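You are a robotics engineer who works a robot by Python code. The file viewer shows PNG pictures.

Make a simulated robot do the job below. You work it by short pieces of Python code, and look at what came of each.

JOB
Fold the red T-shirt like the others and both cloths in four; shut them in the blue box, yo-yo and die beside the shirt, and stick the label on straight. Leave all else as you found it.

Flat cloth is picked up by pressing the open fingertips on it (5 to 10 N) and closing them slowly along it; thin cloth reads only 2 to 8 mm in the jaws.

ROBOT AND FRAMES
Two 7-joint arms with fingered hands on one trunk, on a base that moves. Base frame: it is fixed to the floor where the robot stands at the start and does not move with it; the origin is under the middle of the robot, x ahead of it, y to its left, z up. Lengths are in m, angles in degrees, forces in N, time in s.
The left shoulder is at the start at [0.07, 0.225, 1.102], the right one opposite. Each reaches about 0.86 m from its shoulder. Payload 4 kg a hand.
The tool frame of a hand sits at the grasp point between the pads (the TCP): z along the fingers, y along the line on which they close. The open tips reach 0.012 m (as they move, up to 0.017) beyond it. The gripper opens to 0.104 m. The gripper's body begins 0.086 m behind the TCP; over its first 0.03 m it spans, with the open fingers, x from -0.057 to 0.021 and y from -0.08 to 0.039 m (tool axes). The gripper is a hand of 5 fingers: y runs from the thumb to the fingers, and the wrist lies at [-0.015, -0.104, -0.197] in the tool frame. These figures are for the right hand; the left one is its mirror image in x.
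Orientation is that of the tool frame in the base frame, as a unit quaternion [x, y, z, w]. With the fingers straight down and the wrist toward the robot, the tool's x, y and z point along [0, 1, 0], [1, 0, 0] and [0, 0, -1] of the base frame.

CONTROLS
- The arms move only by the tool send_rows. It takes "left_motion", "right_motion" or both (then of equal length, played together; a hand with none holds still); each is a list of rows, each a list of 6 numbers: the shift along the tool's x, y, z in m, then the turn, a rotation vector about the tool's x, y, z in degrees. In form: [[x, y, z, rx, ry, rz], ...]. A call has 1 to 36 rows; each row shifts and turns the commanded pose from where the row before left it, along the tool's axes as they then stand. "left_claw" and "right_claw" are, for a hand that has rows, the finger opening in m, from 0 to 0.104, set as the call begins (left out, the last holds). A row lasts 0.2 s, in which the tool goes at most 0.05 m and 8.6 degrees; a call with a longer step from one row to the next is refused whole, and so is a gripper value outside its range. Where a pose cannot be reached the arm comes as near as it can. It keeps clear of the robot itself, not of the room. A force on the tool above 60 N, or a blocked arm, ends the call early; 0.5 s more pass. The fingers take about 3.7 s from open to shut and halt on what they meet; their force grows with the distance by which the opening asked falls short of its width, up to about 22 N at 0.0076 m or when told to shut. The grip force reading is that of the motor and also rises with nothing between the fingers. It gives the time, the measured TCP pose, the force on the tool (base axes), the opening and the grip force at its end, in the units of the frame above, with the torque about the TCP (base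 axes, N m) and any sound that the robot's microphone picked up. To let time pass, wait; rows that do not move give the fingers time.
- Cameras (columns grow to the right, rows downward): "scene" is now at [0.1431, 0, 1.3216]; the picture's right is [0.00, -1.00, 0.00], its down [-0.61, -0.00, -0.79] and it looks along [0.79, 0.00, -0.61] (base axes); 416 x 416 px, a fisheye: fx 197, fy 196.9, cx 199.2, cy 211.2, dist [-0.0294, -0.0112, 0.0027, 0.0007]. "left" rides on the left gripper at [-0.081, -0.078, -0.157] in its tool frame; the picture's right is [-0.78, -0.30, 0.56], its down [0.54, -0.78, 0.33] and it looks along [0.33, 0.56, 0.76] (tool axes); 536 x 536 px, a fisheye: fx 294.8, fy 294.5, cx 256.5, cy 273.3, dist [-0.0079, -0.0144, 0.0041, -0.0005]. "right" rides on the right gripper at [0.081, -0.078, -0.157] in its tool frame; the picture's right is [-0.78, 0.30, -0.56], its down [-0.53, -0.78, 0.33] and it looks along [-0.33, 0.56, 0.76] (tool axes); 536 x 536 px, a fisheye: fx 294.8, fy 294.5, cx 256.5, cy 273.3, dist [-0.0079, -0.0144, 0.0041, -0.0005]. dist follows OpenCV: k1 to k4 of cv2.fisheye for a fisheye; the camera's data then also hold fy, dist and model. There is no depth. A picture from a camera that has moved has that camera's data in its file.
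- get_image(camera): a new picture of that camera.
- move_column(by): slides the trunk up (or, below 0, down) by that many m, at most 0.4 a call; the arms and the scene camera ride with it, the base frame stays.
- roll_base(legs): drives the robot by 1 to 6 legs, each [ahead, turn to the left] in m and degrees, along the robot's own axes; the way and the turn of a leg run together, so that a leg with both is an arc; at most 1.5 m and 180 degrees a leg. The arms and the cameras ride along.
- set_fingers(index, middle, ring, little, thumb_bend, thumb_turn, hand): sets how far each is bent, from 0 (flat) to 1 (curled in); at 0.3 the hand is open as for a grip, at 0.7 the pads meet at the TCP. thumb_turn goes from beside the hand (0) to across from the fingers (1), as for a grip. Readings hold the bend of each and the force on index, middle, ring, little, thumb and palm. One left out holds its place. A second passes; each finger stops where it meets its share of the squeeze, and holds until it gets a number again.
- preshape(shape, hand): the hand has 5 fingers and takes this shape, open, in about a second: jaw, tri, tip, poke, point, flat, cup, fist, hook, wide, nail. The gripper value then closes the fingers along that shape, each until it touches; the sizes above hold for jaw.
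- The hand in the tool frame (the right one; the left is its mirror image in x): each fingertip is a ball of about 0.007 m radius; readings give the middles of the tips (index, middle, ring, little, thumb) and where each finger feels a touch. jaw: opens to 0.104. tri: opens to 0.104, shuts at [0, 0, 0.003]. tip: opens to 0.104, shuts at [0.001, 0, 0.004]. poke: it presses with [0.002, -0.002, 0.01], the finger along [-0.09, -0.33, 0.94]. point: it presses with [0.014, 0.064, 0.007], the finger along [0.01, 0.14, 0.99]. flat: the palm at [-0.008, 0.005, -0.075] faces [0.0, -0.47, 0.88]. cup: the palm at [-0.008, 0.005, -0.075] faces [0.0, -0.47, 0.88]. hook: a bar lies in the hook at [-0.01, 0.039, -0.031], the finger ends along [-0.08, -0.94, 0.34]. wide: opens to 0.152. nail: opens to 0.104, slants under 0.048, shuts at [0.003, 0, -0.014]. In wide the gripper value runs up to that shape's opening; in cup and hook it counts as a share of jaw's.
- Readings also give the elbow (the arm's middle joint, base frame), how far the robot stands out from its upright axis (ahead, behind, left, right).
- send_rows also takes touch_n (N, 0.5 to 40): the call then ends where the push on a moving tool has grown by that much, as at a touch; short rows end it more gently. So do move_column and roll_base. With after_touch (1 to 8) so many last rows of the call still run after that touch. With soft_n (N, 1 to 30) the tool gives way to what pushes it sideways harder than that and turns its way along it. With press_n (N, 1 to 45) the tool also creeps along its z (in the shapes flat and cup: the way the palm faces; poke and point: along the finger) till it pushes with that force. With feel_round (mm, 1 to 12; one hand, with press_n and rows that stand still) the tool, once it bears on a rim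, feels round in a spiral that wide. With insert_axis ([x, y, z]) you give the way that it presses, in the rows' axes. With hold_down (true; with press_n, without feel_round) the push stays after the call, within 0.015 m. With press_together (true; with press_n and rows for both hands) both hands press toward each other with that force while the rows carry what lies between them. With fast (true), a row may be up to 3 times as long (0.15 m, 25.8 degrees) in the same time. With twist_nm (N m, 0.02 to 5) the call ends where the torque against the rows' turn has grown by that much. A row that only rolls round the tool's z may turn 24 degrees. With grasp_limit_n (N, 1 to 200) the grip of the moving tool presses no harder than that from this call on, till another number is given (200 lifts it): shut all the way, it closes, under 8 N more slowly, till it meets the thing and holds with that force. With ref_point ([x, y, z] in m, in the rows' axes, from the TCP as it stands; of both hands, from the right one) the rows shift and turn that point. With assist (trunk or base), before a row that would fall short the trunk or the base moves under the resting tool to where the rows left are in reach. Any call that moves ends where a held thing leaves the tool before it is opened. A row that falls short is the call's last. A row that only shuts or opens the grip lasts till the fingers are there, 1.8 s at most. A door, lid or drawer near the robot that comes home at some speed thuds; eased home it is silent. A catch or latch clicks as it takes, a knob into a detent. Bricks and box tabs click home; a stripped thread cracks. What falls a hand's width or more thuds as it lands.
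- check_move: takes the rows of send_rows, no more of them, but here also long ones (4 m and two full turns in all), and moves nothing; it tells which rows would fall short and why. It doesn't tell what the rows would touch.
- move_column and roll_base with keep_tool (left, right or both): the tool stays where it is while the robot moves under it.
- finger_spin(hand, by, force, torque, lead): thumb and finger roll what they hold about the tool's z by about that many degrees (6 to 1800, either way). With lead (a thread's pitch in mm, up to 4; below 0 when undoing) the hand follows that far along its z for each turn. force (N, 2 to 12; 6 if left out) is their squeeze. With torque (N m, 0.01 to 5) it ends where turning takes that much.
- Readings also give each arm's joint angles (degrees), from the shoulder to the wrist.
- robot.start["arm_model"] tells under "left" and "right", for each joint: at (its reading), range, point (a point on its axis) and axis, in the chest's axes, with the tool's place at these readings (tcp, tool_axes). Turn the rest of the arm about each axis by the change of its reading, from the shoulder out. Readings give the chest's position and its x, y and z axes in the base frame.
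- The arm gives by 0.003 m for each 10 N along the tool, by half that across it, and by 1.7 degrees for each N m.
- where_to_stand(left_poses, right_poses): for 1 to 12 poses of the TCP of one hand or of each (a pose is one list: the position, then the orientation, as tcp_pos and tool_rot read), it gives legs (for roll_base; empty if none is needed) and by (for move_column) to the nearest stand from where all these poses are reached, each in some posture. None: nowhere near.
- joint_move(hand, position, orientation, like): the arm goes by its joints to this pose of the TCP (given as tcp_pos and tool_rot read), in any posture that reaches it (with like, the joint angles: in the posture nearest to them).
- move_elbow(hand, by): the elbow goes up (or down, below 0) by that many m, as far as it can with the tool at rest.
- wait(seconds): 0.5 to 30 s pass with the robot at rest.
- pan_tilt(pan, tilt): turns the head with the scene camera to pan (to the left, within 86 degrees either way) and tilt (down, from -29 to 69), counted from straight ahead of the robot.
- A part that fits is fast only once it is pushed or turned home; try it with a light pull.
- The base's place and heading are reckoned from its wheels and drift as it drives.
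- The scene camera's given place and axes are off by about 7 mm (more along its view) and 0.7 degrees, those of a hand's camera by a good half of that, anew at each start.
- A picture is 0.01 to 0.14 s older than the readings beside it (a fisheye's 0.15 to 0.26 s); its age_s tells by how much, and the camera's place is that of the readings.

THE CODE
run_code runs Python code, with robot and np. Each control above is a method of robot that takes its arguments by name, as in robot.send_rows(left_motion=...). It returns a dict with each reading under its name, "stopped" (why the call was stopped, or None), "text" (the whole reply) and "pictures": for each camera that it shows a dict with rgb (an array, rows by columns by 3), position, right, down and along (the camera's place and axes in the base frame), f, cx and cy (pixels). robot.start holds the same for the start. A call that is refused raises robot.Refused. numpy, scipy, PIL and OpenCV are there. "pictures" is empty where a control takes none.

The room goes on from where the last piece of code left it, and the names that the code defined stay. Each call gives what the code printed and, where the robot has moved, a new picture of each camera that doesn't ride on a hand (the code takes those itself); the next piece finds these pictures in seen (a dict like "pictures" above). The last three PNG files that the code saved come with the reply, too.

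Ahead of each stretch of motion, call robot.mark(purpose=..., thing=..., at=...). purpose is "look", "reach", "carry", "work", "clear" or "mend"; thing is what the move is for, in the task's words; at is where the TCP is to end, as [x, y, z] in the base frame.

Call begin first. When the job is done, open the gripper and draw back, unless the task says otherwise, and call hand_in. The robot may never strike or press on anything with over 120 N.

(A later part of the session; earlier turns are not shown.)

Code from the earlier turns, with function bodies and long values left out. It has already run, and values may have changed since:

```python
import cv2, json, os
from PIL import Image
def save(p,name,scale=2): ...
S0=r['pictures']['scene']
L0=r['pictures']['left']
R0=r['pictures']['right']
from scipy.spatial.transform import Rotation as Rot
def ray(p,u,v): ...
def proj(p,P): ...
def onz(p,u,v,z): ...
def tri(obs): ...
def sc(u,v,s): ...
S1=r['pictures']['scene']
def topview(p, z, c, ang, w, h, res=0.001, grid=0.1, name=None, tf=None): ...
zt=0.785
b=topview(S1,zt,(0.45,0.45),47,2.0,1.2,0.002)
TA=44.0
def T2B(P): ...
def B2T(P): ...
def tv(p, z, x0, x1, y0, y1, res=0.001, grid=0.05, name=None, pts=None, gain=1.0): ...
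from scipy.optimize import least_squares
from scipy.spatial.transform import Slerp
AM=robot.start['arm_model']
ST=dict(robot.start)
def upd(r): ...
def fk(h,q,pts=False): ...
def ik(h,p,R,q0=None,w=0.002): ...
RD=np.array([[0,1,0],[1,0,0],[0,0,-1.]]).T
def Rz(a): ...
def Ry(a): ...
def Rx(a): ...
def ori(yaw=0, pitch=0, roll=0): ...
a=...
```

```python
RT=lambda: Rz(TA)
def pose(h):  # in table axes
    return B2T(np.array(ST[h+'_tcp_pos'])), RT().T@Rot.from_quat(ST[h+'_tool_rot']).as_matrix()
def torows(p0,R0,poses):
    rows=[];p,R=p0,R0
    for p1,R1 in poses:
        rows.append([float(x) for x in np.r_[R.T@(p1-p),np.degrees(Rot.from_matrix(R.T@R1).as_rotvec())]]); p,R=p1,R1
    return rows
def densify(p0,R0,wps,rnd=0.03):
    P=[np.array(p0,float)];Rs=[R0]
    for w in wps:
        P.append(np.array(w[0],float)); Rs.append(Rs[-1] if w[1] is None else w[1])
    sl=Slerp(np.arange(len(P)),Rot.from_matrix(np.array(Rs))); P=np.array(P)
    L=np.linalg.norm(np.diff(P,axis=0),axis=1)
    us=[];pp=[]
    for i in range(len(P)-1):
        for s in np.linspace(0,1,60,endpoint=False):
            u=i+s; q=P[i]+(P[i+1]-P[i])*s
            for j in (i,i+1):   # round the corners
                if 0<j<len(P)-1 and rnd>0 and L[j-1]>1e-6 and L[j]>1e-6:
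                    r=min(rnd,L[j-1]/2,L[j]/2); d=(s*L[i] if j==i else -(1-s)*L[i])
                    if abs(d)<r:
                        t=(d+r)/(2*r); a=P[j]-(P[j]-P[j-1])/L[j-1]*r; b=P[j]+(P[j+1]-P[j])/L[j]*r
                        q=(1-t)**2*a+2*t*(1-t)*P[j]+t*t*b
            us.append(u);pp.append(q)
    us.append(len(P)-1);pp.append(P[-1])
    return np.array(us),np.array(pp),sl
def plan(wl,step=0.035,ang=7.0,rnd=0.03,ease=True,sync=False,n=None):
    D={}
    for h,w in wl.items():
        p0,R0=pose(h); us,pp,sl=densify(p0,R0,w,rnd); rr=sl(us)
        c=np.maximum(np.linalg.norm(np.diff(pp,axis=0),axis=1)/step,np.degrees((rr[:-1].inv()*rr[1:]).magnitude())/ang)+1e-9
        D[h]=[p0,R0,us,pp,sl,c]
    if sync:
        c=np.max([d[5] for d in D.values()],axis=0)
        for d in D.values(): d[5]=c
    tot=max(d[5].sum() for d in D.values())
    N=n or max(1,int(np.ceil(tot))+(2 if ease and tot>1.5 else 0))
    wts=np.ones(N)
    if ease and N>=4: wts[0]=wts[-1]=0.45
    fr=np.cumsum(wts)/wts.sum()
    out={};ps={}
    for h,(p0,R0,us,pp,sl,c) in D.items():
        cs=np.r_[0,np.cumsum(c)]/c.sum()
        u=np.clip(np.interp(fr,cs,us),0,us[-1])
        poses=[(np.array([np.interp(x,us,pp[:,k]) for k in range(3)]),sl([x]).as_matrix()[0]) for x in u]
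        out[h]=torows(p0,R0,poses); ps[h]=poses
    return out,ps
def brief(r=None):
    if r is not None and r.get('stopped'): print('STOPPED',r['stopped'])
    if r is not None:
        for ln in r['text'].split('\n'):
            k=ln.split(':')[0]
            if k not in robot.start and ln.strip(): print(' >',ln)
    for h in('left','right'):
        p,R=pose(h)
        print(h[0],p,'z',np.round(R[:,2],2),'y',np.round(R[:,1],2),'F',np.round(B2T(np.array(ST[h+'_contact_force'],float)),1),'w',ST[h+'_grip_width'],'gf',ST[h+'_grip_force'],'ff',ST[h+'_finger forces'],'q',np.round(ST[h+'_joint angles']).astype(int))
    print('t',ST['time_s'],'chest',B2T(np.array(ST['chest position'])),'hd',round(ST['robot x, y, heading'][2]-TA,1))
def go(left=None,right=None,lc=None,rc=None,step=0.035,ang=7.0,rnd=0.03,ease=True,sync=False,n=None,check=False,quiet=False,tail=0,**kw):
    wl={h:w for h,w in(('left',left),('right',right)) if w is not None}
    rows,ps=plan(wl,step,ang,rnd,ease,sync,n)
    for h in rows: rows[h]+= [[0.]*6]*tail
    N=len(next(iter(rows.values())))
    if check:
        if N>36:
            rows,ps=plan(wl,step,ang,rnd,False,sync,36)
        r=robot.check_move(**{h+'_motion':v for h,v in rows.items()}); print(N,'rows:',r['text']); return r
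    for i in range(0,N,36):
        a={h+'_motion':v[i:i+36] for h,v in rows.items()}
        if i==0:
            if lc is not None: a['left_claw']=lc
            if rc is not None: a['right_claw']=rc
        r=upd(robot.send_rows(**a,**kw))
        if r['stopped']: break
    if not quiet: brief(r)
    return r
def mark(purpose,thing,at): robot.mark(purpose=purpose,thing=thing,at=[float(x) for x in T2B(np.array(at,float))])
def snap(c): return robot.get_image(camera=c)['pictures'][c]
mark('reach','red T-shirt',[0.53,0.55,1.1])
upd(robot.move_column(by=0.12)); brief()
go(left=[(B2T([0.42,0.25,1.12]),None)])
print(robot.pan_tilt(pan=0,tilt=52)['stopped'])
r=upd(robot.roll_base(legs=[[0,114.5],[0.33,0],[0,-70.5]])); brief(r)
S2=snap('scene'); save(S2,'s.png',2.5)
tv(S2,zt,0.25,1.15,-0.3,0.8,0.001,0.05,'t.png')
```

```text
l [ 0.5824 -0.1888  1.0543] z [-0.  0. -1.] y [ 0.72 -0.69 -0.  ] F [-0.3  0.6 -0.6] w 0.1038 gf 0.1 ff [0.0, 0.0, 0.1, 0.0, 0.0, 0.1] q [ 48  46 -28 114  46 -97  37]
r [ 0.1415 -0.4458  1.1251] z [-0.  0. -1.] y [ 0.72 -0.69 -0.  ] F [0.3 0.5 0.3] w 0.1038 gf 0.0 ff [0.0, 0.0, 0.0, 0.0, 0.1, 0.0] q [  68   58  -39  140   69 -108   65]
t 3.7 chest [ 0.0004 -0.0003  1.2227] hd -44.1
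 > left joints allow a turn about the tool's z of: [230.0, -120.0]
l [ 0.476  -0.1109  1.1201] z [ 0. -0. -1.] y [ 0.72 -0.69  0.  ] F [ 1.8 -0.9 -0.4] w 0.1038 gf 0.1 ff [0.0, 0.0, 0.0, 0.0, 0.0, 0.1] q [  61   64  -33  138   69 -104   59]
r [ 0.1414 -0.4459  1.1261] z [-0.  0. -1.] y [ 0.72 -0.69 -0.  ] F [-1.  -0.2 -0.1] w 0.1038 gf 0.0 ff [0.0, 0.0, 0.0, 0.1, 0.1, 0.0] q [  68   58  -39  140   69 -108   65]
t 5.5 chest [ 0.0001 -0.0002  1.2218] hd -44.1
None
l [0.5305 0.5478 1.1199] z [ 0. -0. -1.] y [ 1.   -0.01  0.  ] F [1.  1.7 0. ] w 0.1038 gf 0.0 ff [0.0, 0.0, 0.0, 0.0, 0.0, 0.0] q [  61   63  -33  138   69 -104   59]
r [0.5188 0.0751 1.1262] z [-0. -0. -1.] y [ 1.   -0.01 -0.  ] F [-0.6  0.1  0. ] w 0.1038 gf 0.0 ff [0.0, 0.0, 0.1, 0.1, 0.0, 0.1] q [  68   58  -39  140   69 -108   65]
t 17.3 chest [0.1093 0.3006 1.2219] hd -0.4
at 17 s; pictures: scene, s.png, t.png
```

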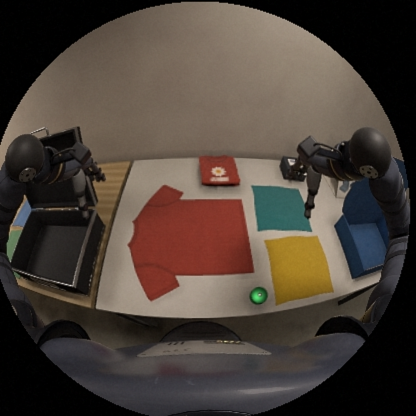

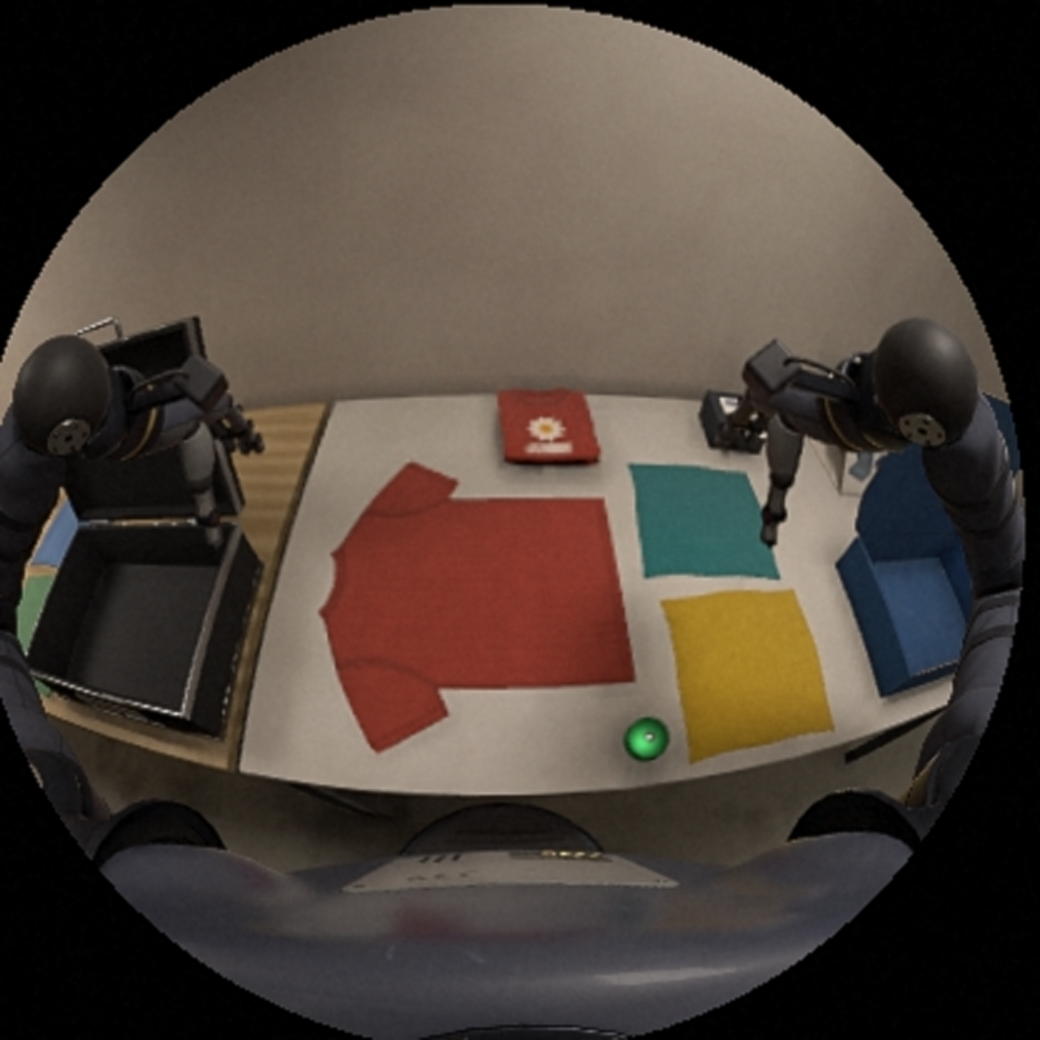

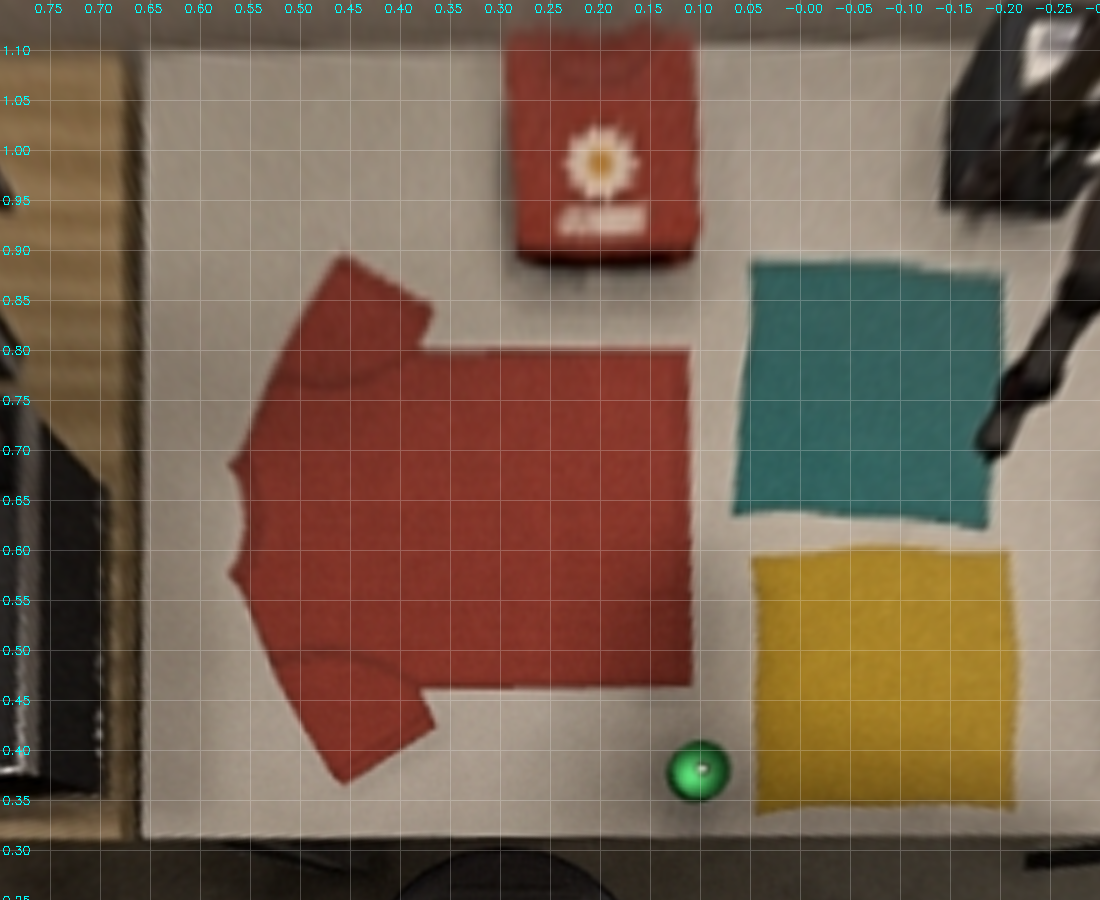

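```python
L2=snap('left'); R2=snap('right'); save(L2,'l.png',2); save(R2,'r.png',2)
def persp(p,target,fov=30,size=900,name=None,up=(0,0,1),gain=1.0):
    a=T2B(np.array(target,float))-p['position']; a/=np.linalg.norm(a)
    r=np.cross(a,T2B(np.array(up,float))); r/=np.linalg.norm(r); d=np.cross(a,r)
    f=size/2/np.tan(np.radians(fov/2))
    uu,vv=np.meshgrid(np.arange(size)-size/2,np.arange(size)-size/2)
    P=p['position']+a+uu[...,None]/f*r+vv[...,None]/f*d
    m=proj(p,P).astype(np.float32); im=cv2.remap(p['rgb'],m[...,0],m[...,1],cv2.INTER_CUBIC)
    if gain!=1: im=np.clip(255*(im/255.)**(1/gain),0,255).astype(np.uint8)
    if name: Image.fromarray(im).save(name)
    return dict(rgb=im,position=p['position'],right=r,down=d,along=a,pf=f,c=size/2)
def avg(c,n=6):
    ps=[snap(c) for _ in range(n)]; p=dict(ps[-1]); p['rgb']=np.mean([q['rgb'].astype(float) for q in ps],0).round().astype(np.uint8); return p
S2=avg('scene')
persp(S2,[1.0,-0.1,0.85],55,1000,'p.png');
```

```text
at 17 s; pictures: l.png, r.png, p.png
```

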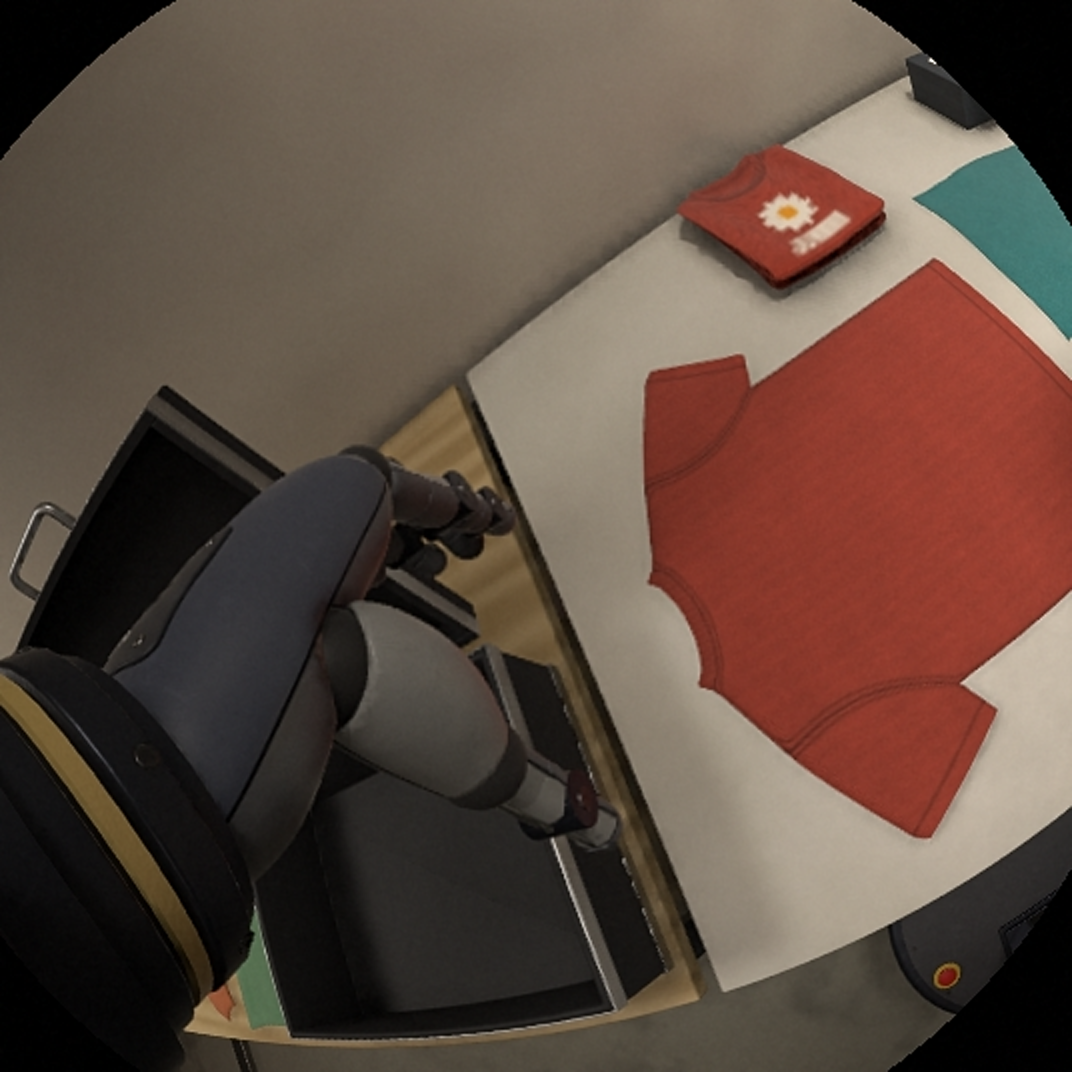

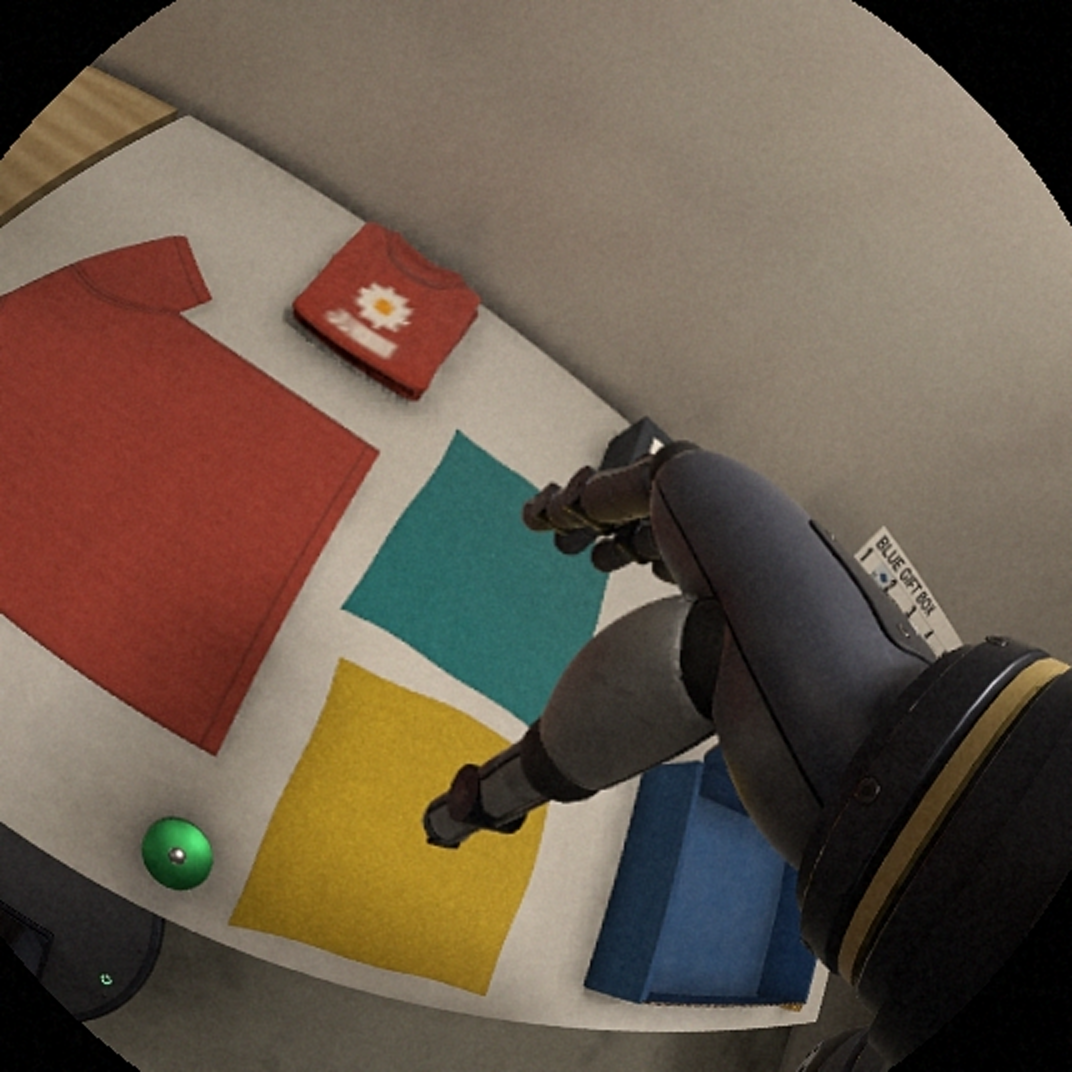

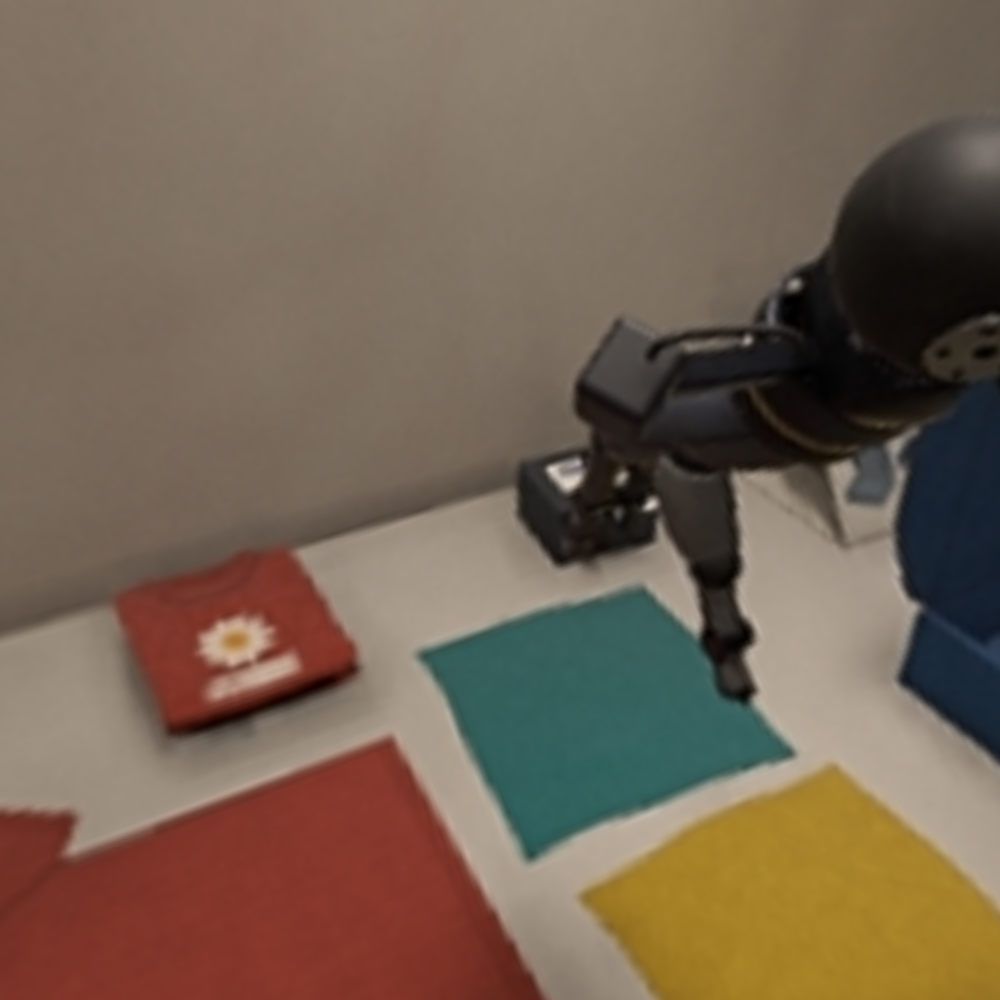

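```python
L2=avg('left'); R2=avg('right')
def T3(*obs):
    X,e=tri([(p,*sc(u,v,s)) for p,u,v,s in obs]); return np.round(B2T(X),4),[list(map(float,x)) for x in e]
print('hem far',T3((L2,935,258,2),(R2,379,452,2),(S2,604,498,2.5)))
print('armpit far',T3((L2,751,388,2),(R2,182,313,2),(S2,451,498,2.5)))
print('sleeve tip',T3((L2,648,373,2),(R2,185,236,2),(S2,412,461,2.5)))
print('sleeve low',T3((L2,744,354,2),(R2,212,299,2),(S2,459,481,2.5)))
print('teal',T3((L2,913,198,2),(R2,458,429,2),(S2,628,463,2.5)))
print('flower',T3((L2,788,212,2),(R2,383,306,2),(S2,546,429,2.5)))
print('stack BL',T3((L2,678,211,2),(R2,371,222,2)))
print('stack BR',T3((L2,779,145,2),(R2,481,300,2)))
print('stack FL',T3((L2,779,281,2),(R2,293,300,2)))
print('stack FR',T3((L2,885,208,2),(R2,419,393,2)))
a=tv(L2,0.815,0.8,1.15,0.03,0.38,0.0007,0.05); b=tv(R2,0.815,0.8,1.15,0.03,0.38,0.0007,0.05)
c=persp(L2,[0.97,0.2,0.8],24,500,gain=1.4)['rgb'];d=persp(R2,[0.97,0.2,0.8],26,500,gain=1.4)['rgb']
Image.fromarray(np.vstack([np.hstack([a[:500,:500],b[:500,:500]]),np.hstack([c,d])])).save('t.png')
```

```text
hem far (array([0.7933, 0.1154, 0.8006]), [[0.6, 1.2], [0.2, 1.3], [-0.3, -1.1]])
armpit far (array([0.8034, 0.3773, 0.7898]), [[-0.3, -0.1], [-0.9, 2.1], [-0.1, -0.9]])
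sleeve tip (array([0.8945, 0.4543, 0.7931]), [[-0.0, 0.5], [-0.8, 1.5], [0.1, -1.0]])
sleeve low (array([0.834 , 0.3621, 0.8001]), [[-0.3, 0.7], [-1.0, 1.3], [0.4, -1.0]])
teal (array([0.8825, 0.0543, 0.7985]), [[0.5, 0.9], [-0.1, 1.1], [-0.2, -1.0]])
flower (array([0.9386, 0.2057, 0.8308]), [[0.4, 0.9], [-0.7, 1.1], [0.0, -1.1]])
stack BL (array([1.0585, 0.2926, 0.8309]), [[-0.4, -0.5], [-0.4, 0.6]])
stack BR (array([1.06  , 0.1173, 0.8313]), [[-0.1, -0.2], [-0.1, 0.2]])
stack FL (array([0.8637, 0.2837, 0.8348]), [[-1.0, -1.5], [-1.1, 1.4]])
stack FR (array([0.8683, 0.1168, 0.828 ]), [[0.1, 0.1], [0.1, -0.1]])
at 17 s; pictures: t.png
```

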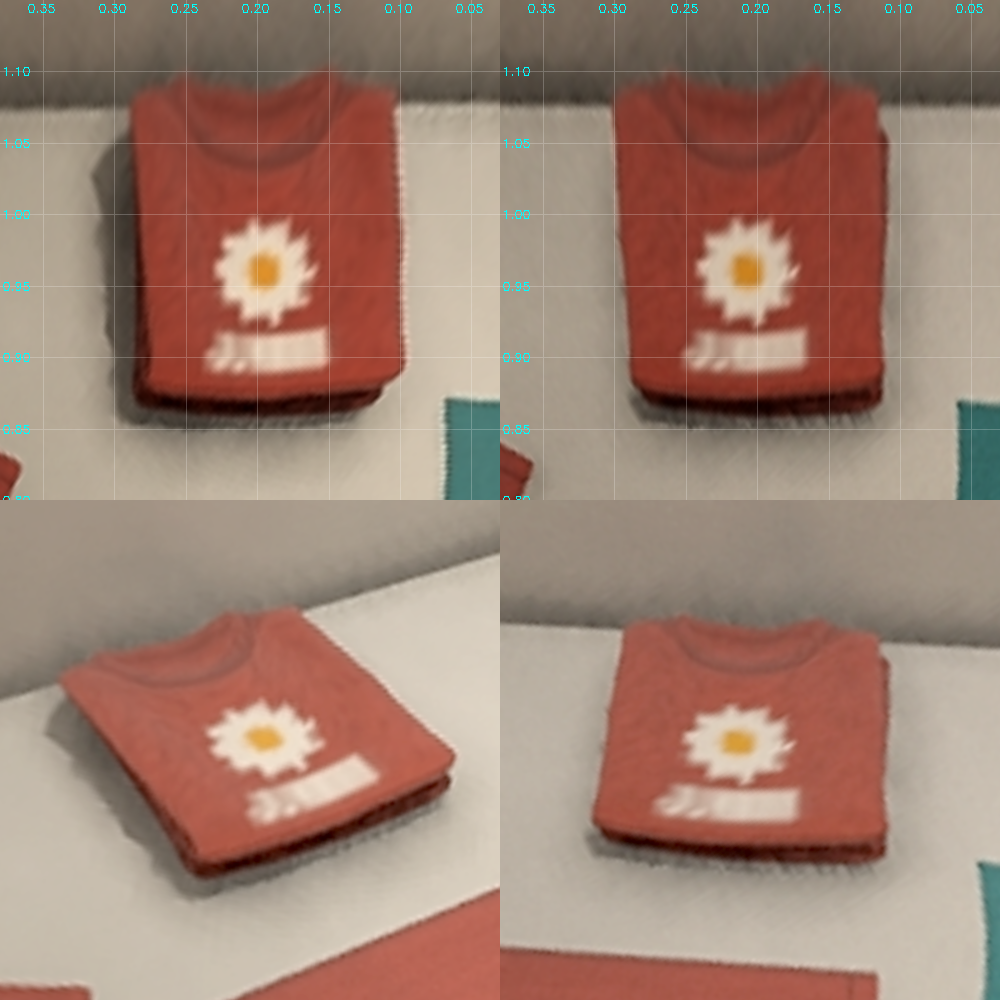

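```python
def redmask(im):
    f=im.astype(float); return ((f[...,0]>1.7*f[...,1])&(f[...,0]>60)).astype(np.uint8)
def outlines(ps,z,x0,x1,y0,y1,res=0.0007,mask=redmask,name=None,grid=0.05):
    base=tv(ps[0],z,x0,x1,y0,y1,res,grid)
    for p,c in zip(ps,[(255,255,0),(0,255,0),(0,128,255),(255,0,255)]):
        m=mask(tv(p,z,x0,x1,y0,y1,res,0)); cs,_=cv2.findContours(m,cv2.RETR_EXTERNAL,cv2.CHAIN_APPROX_NONE)
        cv2.drawContours(base,[k for k in cs if len(k)>80],-1,c,1)
    if name: Image.fromarray(base).save(name)
    return base
outlines([S2,L2,R2],0.795,0.3,0.95,0.0,0.66,0.0006,name='t.png');
```

```text
at 17 s; pictures: t.png
```

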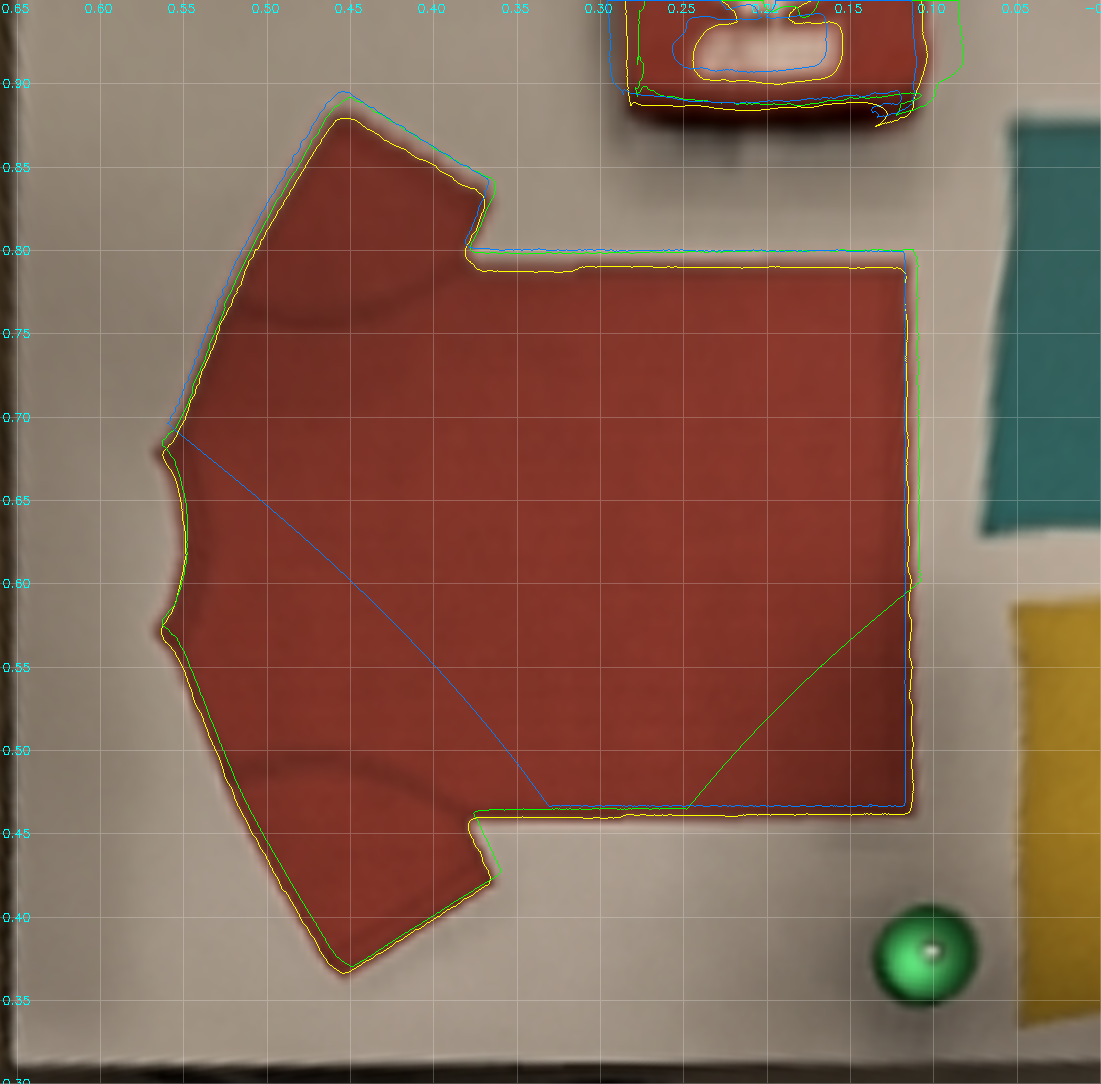

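```python
ZT=0.795
mark('reach','red T-shirt',[0.857,0.44,0.81])
wl=[([0.80,0.46,0.92],ori(0)),([0.857,0.440,0.835],ori(0))]
wr=[([0.74,0.125,0.92],ori(0)),([0.773,0.137,0.835],ori(0))]
go(left=wl,right=wr,check=True)
go(left=wl,right=wr,lc=0.03,rc=0.03,rnd=0.06)
print(ST['left_fingertips'],ST['right_fingertips'])
L3=snap('left'); R3=snap('right'); save(L3,'l.png',2); save(R3,'r.png',2)
```

```text
15 rows: every row is in reach
left fingertips at the last pose, as now bent (base frame): [[0.356, 0.948, 0.832], [0.345, 0.961, 0.831], [0.334, 0.974, 0.835], [0.322, 0.983, 0.854], [0.268, 0.871, 0.833]]
right fingertips at the last pose, as now bent (base frame): [[0.498, 0.68, 0.833], [0.51, 0.669, 0.832], [0.522, 0.656, 0.836], [0.531, 0.644, 0.855], [0.418, 0.594, 0.833]]
 > left joints allow a turn about the tool's z of: [40.0, -40.0]
 > right joints allow a turn about the tool's z of: [90.0, -90.0]
l [0.857  0.4406 0.8353] z [ 0.  0. -1.] y [1. 0. 0.] F [ 0.1 -0.1  1.3] w 0.029 gf 0.1 ff [0.0, 0.0, 0.0, 0.1, 0.0, 0.0] q [ 60  12 -58  45  33 -53  34]
r [0.773  0.1377 0.8345] z [ 0. -0. -1.] y [1. 0. 0.] F [ 0.3  0.5 -0.1] w 0.0296 gf 0.1 ff [0.1, 0.1, 0.0, 0.1, 0.0, 0.0] q [ 53  28 -64  76  31 -61  48]
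t 20.8 chest [0.1092 0.3004 1.2222] hd -0.4
[[-0.0056, 0.0221, 0.0037], [0.0105, 0.0221, 0.0047], [0.0272, 0.0221, -0.0004], [0.0418, 0.0254, -0.0125], [0.0, -0.0229, 0.0029]] [[0.0058, 0.0226, 0.0043], [-0.0108, 0.0219, 0.0036], [-0.0266, 0.0221, -0.0004], [-0.0427, 0.0232, -0.0119], [0.0008, -0.0224, 0.0031]]
at 21 s; pictures: scene, l.png, r.png
```

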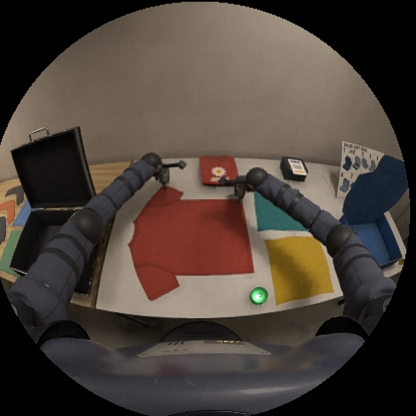

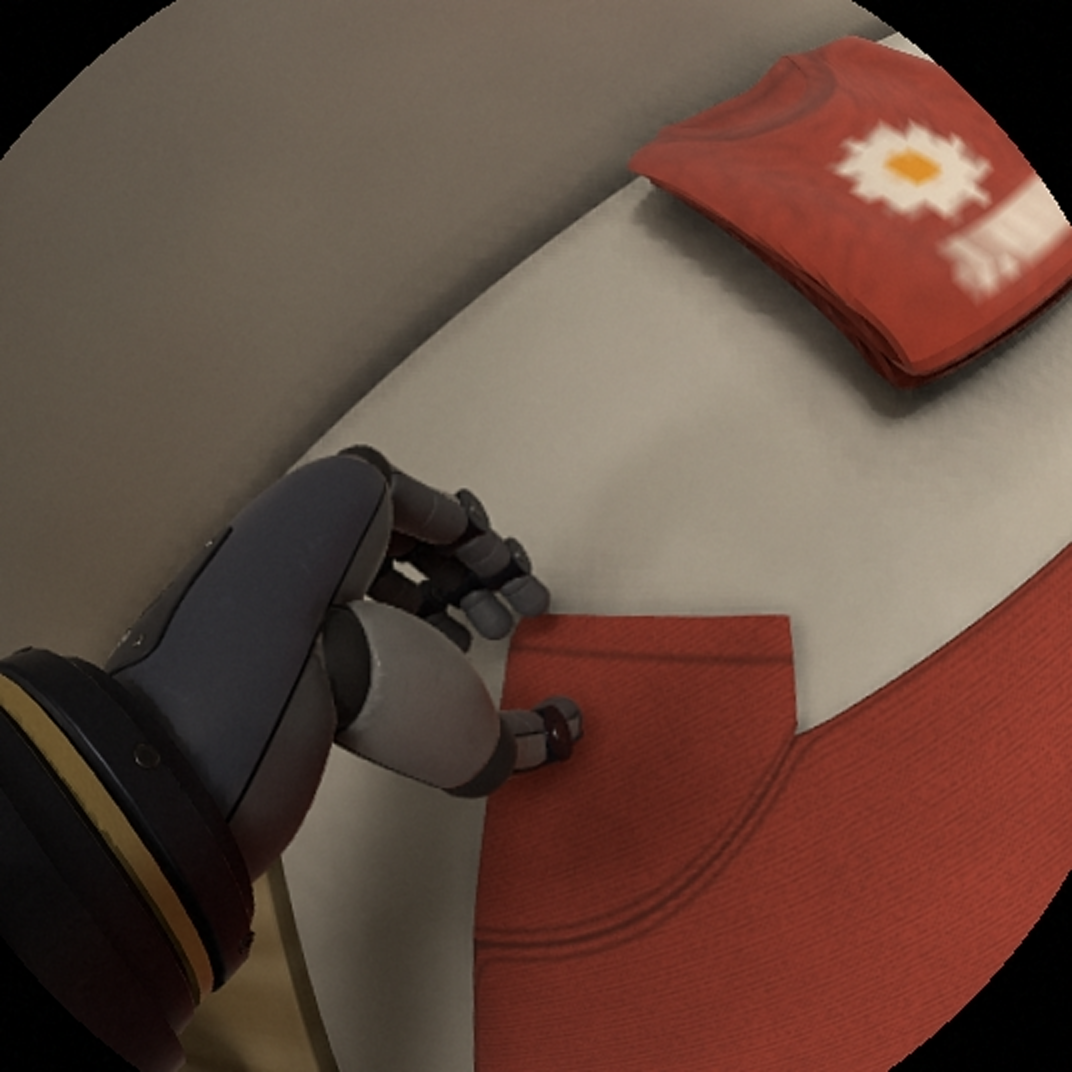

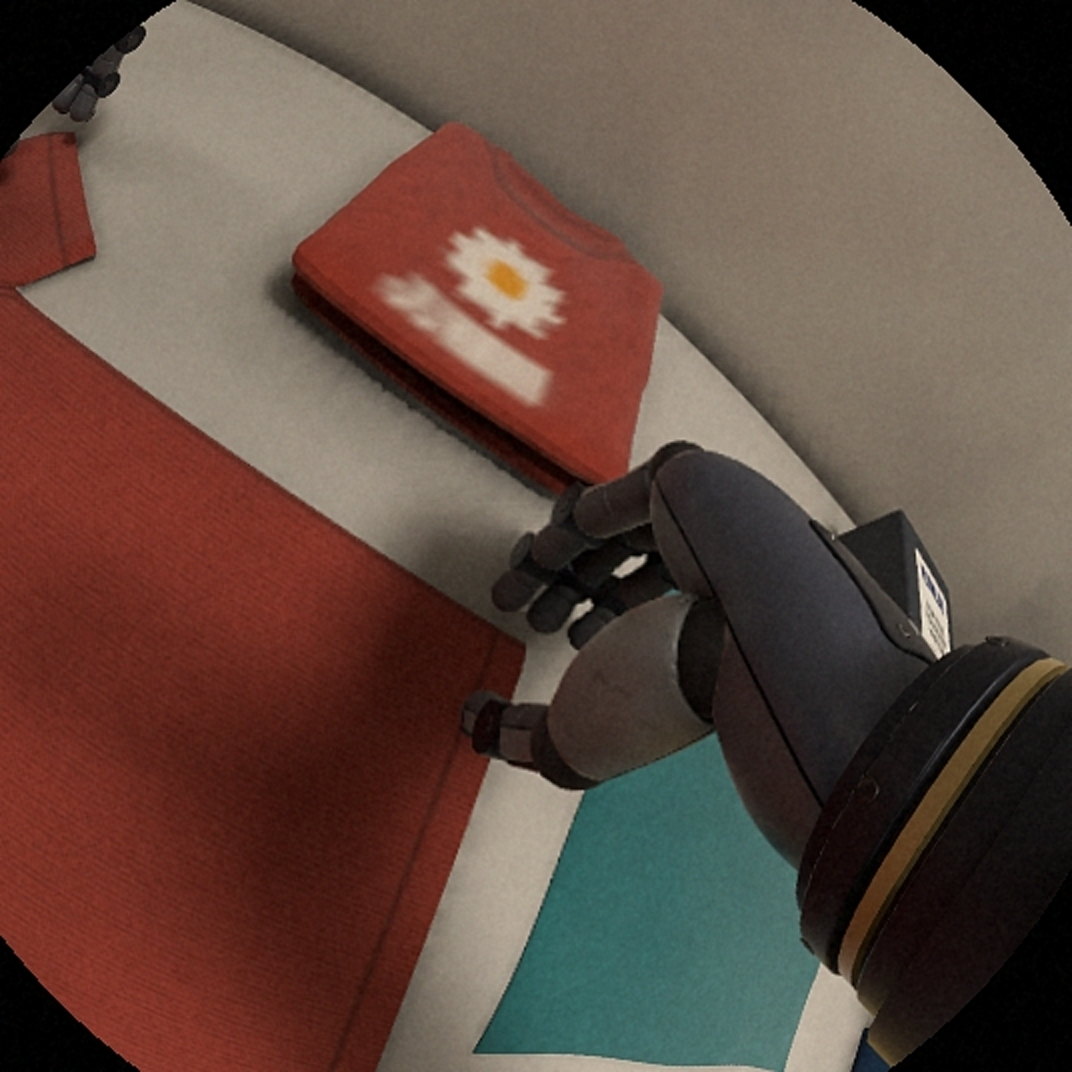

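```python
def tips(h):
    p,R=pose(h); return p+np.array(ST[h+'_fingertips'])@R.T
print('hem',T3((R3,525,645,2),(R2,379,452,2),(L2,935,258,2)))
print('sleeve low',T3((L3,789,616,2),(R3,96,256,2),(L2,744,354,2),(R2,212,299,2)))
print('armpit',T3((L3,797,736,2),(R3,17,288,2),(L2,751,388,2),(R2,182,313,2)))
a=tv(L3,ZT,0.74,0.94,0.33,0.53,0.0004,0.02,pts=tips('left')); b=tv(R3,ZT,0.68,0.88,0.04,0.24,0.0004,0.02,pts=tips('right'))
Image.fromarray(np.hstack([a[:500,:500],b[:500,:500]])).save('t.png')
S3=avg('scene',8)
persp(S3,[1.0,-0.45,0.93],34,900,'p.png');
```

```text
hem (array([0.7937, 0.1171, 0.805 ]), [[-1.0, 1.1], [0.4, -0.3], [-0.1, 0.0]])
sleeve low (array([0.8348, 0.3605, 0.8012]), [[-0.7, -2.7], [-1.8, -1.1], [-0.1, -0.2], [-0.1, 1.1]])
armpit (array([0.8001, 0.3767, 0.7974]), [[-1.4, -3.6], [-2.1, 1.4], [-0.1, -1.4], [-1.2, 0.9]])
at 21 s; pictures: t.png, p.png
```

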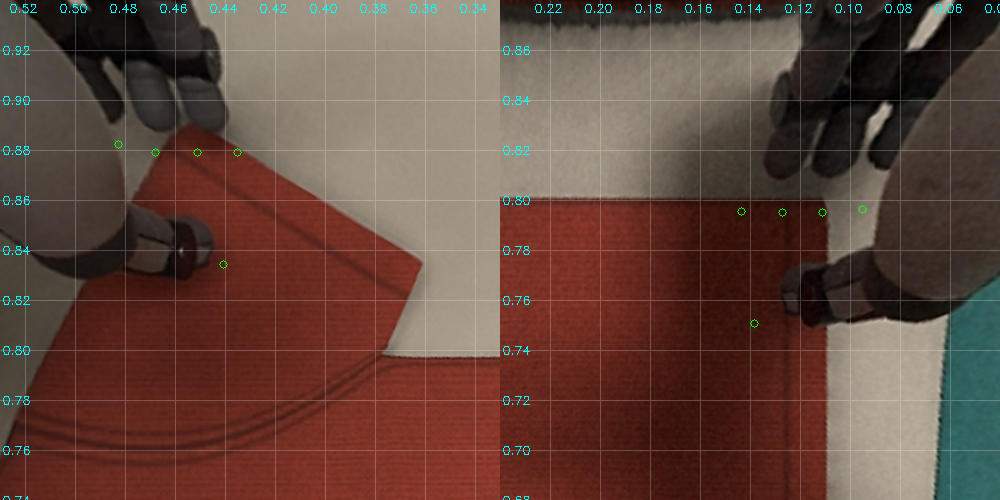

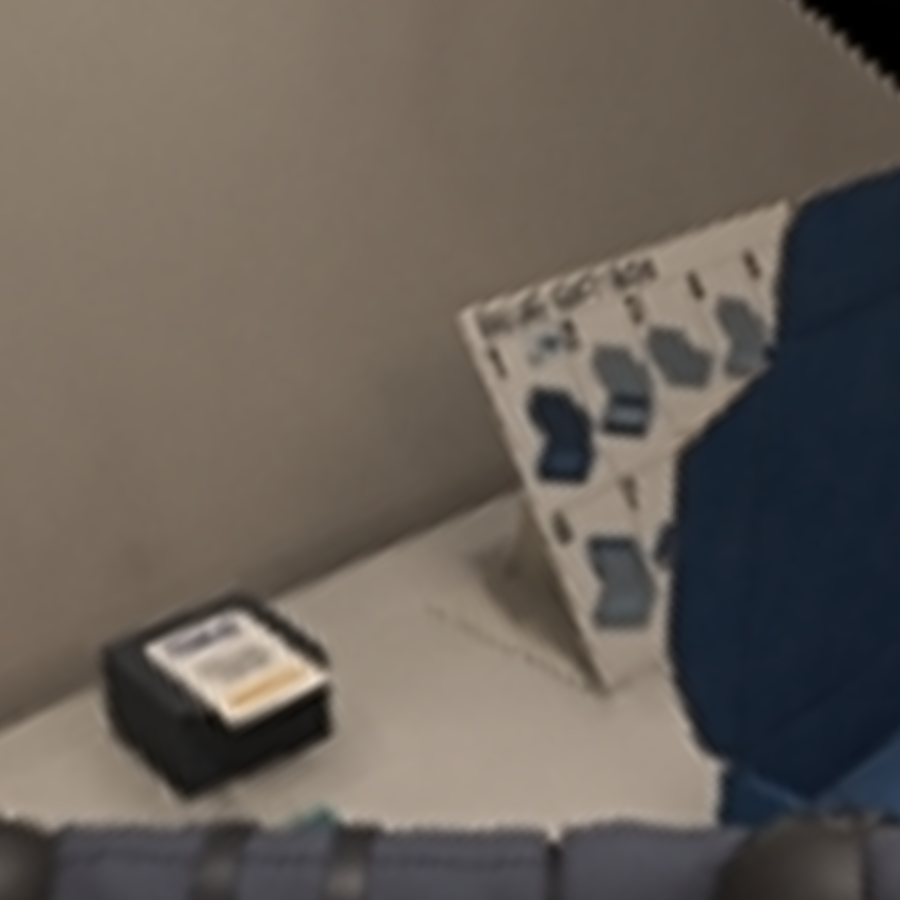

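```python
r=go(left=[([0.853,0.440,0.812],ori(0))],right=[([0.771,0.137,0.812],ori(0))],step=0.008,touch_n=6)
Z=[[0.]*6]
r=upd(robot.send_rows(left_motion=Z*6,right_motion=Z*6,press_n=7)); brief(r)
print(tips('left'),tips('right'))
```

```text
> left joints allow a turn about the tool's z of: [30.0, -40.0]
 > right joints allow a turn about the tool's z of: [90.0, -80.0]
l [0.8531 0.4394 0.8138] z [ 0.01 -0.   -1.  ] y [1.   0.   0.01] F [1.2 1.2 4.3] w 0.029 gf 0.0 ff [0.1, 0.0, 0.0, 0.1, 0.1, 0.1] q [ 59  12 -58  43  32 -50  34]
r [0.7707 0.1369 0.8132] z [-0. -0. -1.] y [ 1.  0. -0.] F [0.2 0.1 2.2] w 0.0296 gf 0.0 ff [0.0, 0.0, 0.1, 0.0, 0.0, 0.0] q [ 52  27 -64  74  30 -59  48]
t 22.4 chest [0.1087 0.3003 1.2223] hd -0.4
 > left_mean force: [-0.21, 1.07, 5.85]
 > right_mean force: [0.72, -0.21, 5.64]
 > left joints allow a turn about the tool's z of: [30.0, -40.0]
 > right joints allow a turn about the tool's z of: [90.0, -80.0]
l [0.853  0.4395 0.8134] z [ 0.01 -0.   -1.  ] y [1.   0.   0.01] F [0.9 1.1 6.8] w 0.0302 gf 0.1 ff [0.0, 0.0, 0.0, 0.1, 0.0, 0.1] q [ 59  12 -58  43  32 -50  34]
r [0.7709 0.1371 0.8128] z [-0.  0. -1.] y [ 1.  0. -0.] F [ 0.3 -1.   7.2] w 0.0299 gf 0.0 ff [0.0, 0.0, 0.1, 0.1, 0.1, 0.0] q [ 52  27 -64  74  30 -59  47]
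t 23.9 chest [0.1077 0.3004 1.2222] hd -0.4
[[0.8751 0.4339 0.8099]
 [0.8751 0.45   0.8088]
 [0.8751 0.4667 0.8138]
 [0.8783 0.4814 0.8259]
 [0.8301 0.4394 0.8104]] [[0.7935 0.143  0.8084]
 [0.7928 0.1264 0.8091]
 [0.7931 0.1106 0.8131]
 [0.7943 0.0945 0.8246]
 [0.7492 0.1373 0.8104]]
at 24 s; pictures: scene
```

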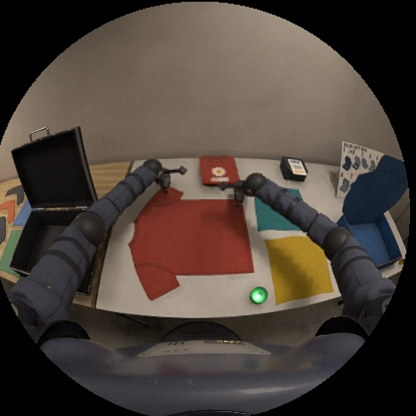

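```python
ZT=0.800
mark('work','red T-shirt',[0.84,0.44,0.813])
rows=[[0,-0.002,0,0,0,0]]*6+Z*4
r=upd(robot.send_rows(left_motion=rows,right_motion=rows,left_claw=0,right_claw=0,press_n=7)); brief(r)
def look(scale=1,crop=None):
    global Lc,Rc,Sc
    Lc=snap('left'); Rc=snap('right'); Sc=snap('scene')
    Image.fromarray(np.hstack([cv2.resize(Lc['rgb'],None,fx=1.5,fy=1.5,interpolation=cv2.INTER_CUBIC),cv2.resize(Rc['rgb'],None,fx=1.5,fy=1.5,interpolation=cv2.INTER_CUBIC)])).save('h.png')
def zoomtips(name='z.png',fov=45,gain=1.4):
    ims=[persp(c,pose(h)[0],fov,650,gain=gain)['rgb'] for c,h in((Lc,'left'),(Rc,'right'))]
    Image.fromarray(np.hstack(ims)).save(name)
look(); zoomtips()
```

```text
> left_mean force: [1.98, 0.88, 7.67]
 > right_mean force: [-0.61, 1.34, 6.59]
 > left joints allow a turn about the tool's z of: [40.0, -50.0]
 > right joints allow a turn about the tool's z of: [90.0, -90.0]
l [0.8406 0.4386 0.8134] z [ 0. -0. -1.] y [ 1. -0.  0.] F [ 0.2 -1.2  8.2] w 0.0 gf 21.5 ff [0.0, 0.0, 0.1, 0.1, 0.1, 0.0] q [ 57  14 -58  48  31 -52  36]
r [0.7593 0.1379 0.8133] z [ 0.  0. -1.] y [1. 0. 0.] F [-0.2  1.9  8.3] w 0.0 gf 22.2 ff [0.0, 0.0, 0.0, 0.0, 0.0, 0.0] q [ 50  28 -64  77  29 -60  49]
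t 26.5 chest [0.1072 0.3002 1.2222] hd -0.4
at 27 s; pictures: scene, h.png, z.png
```

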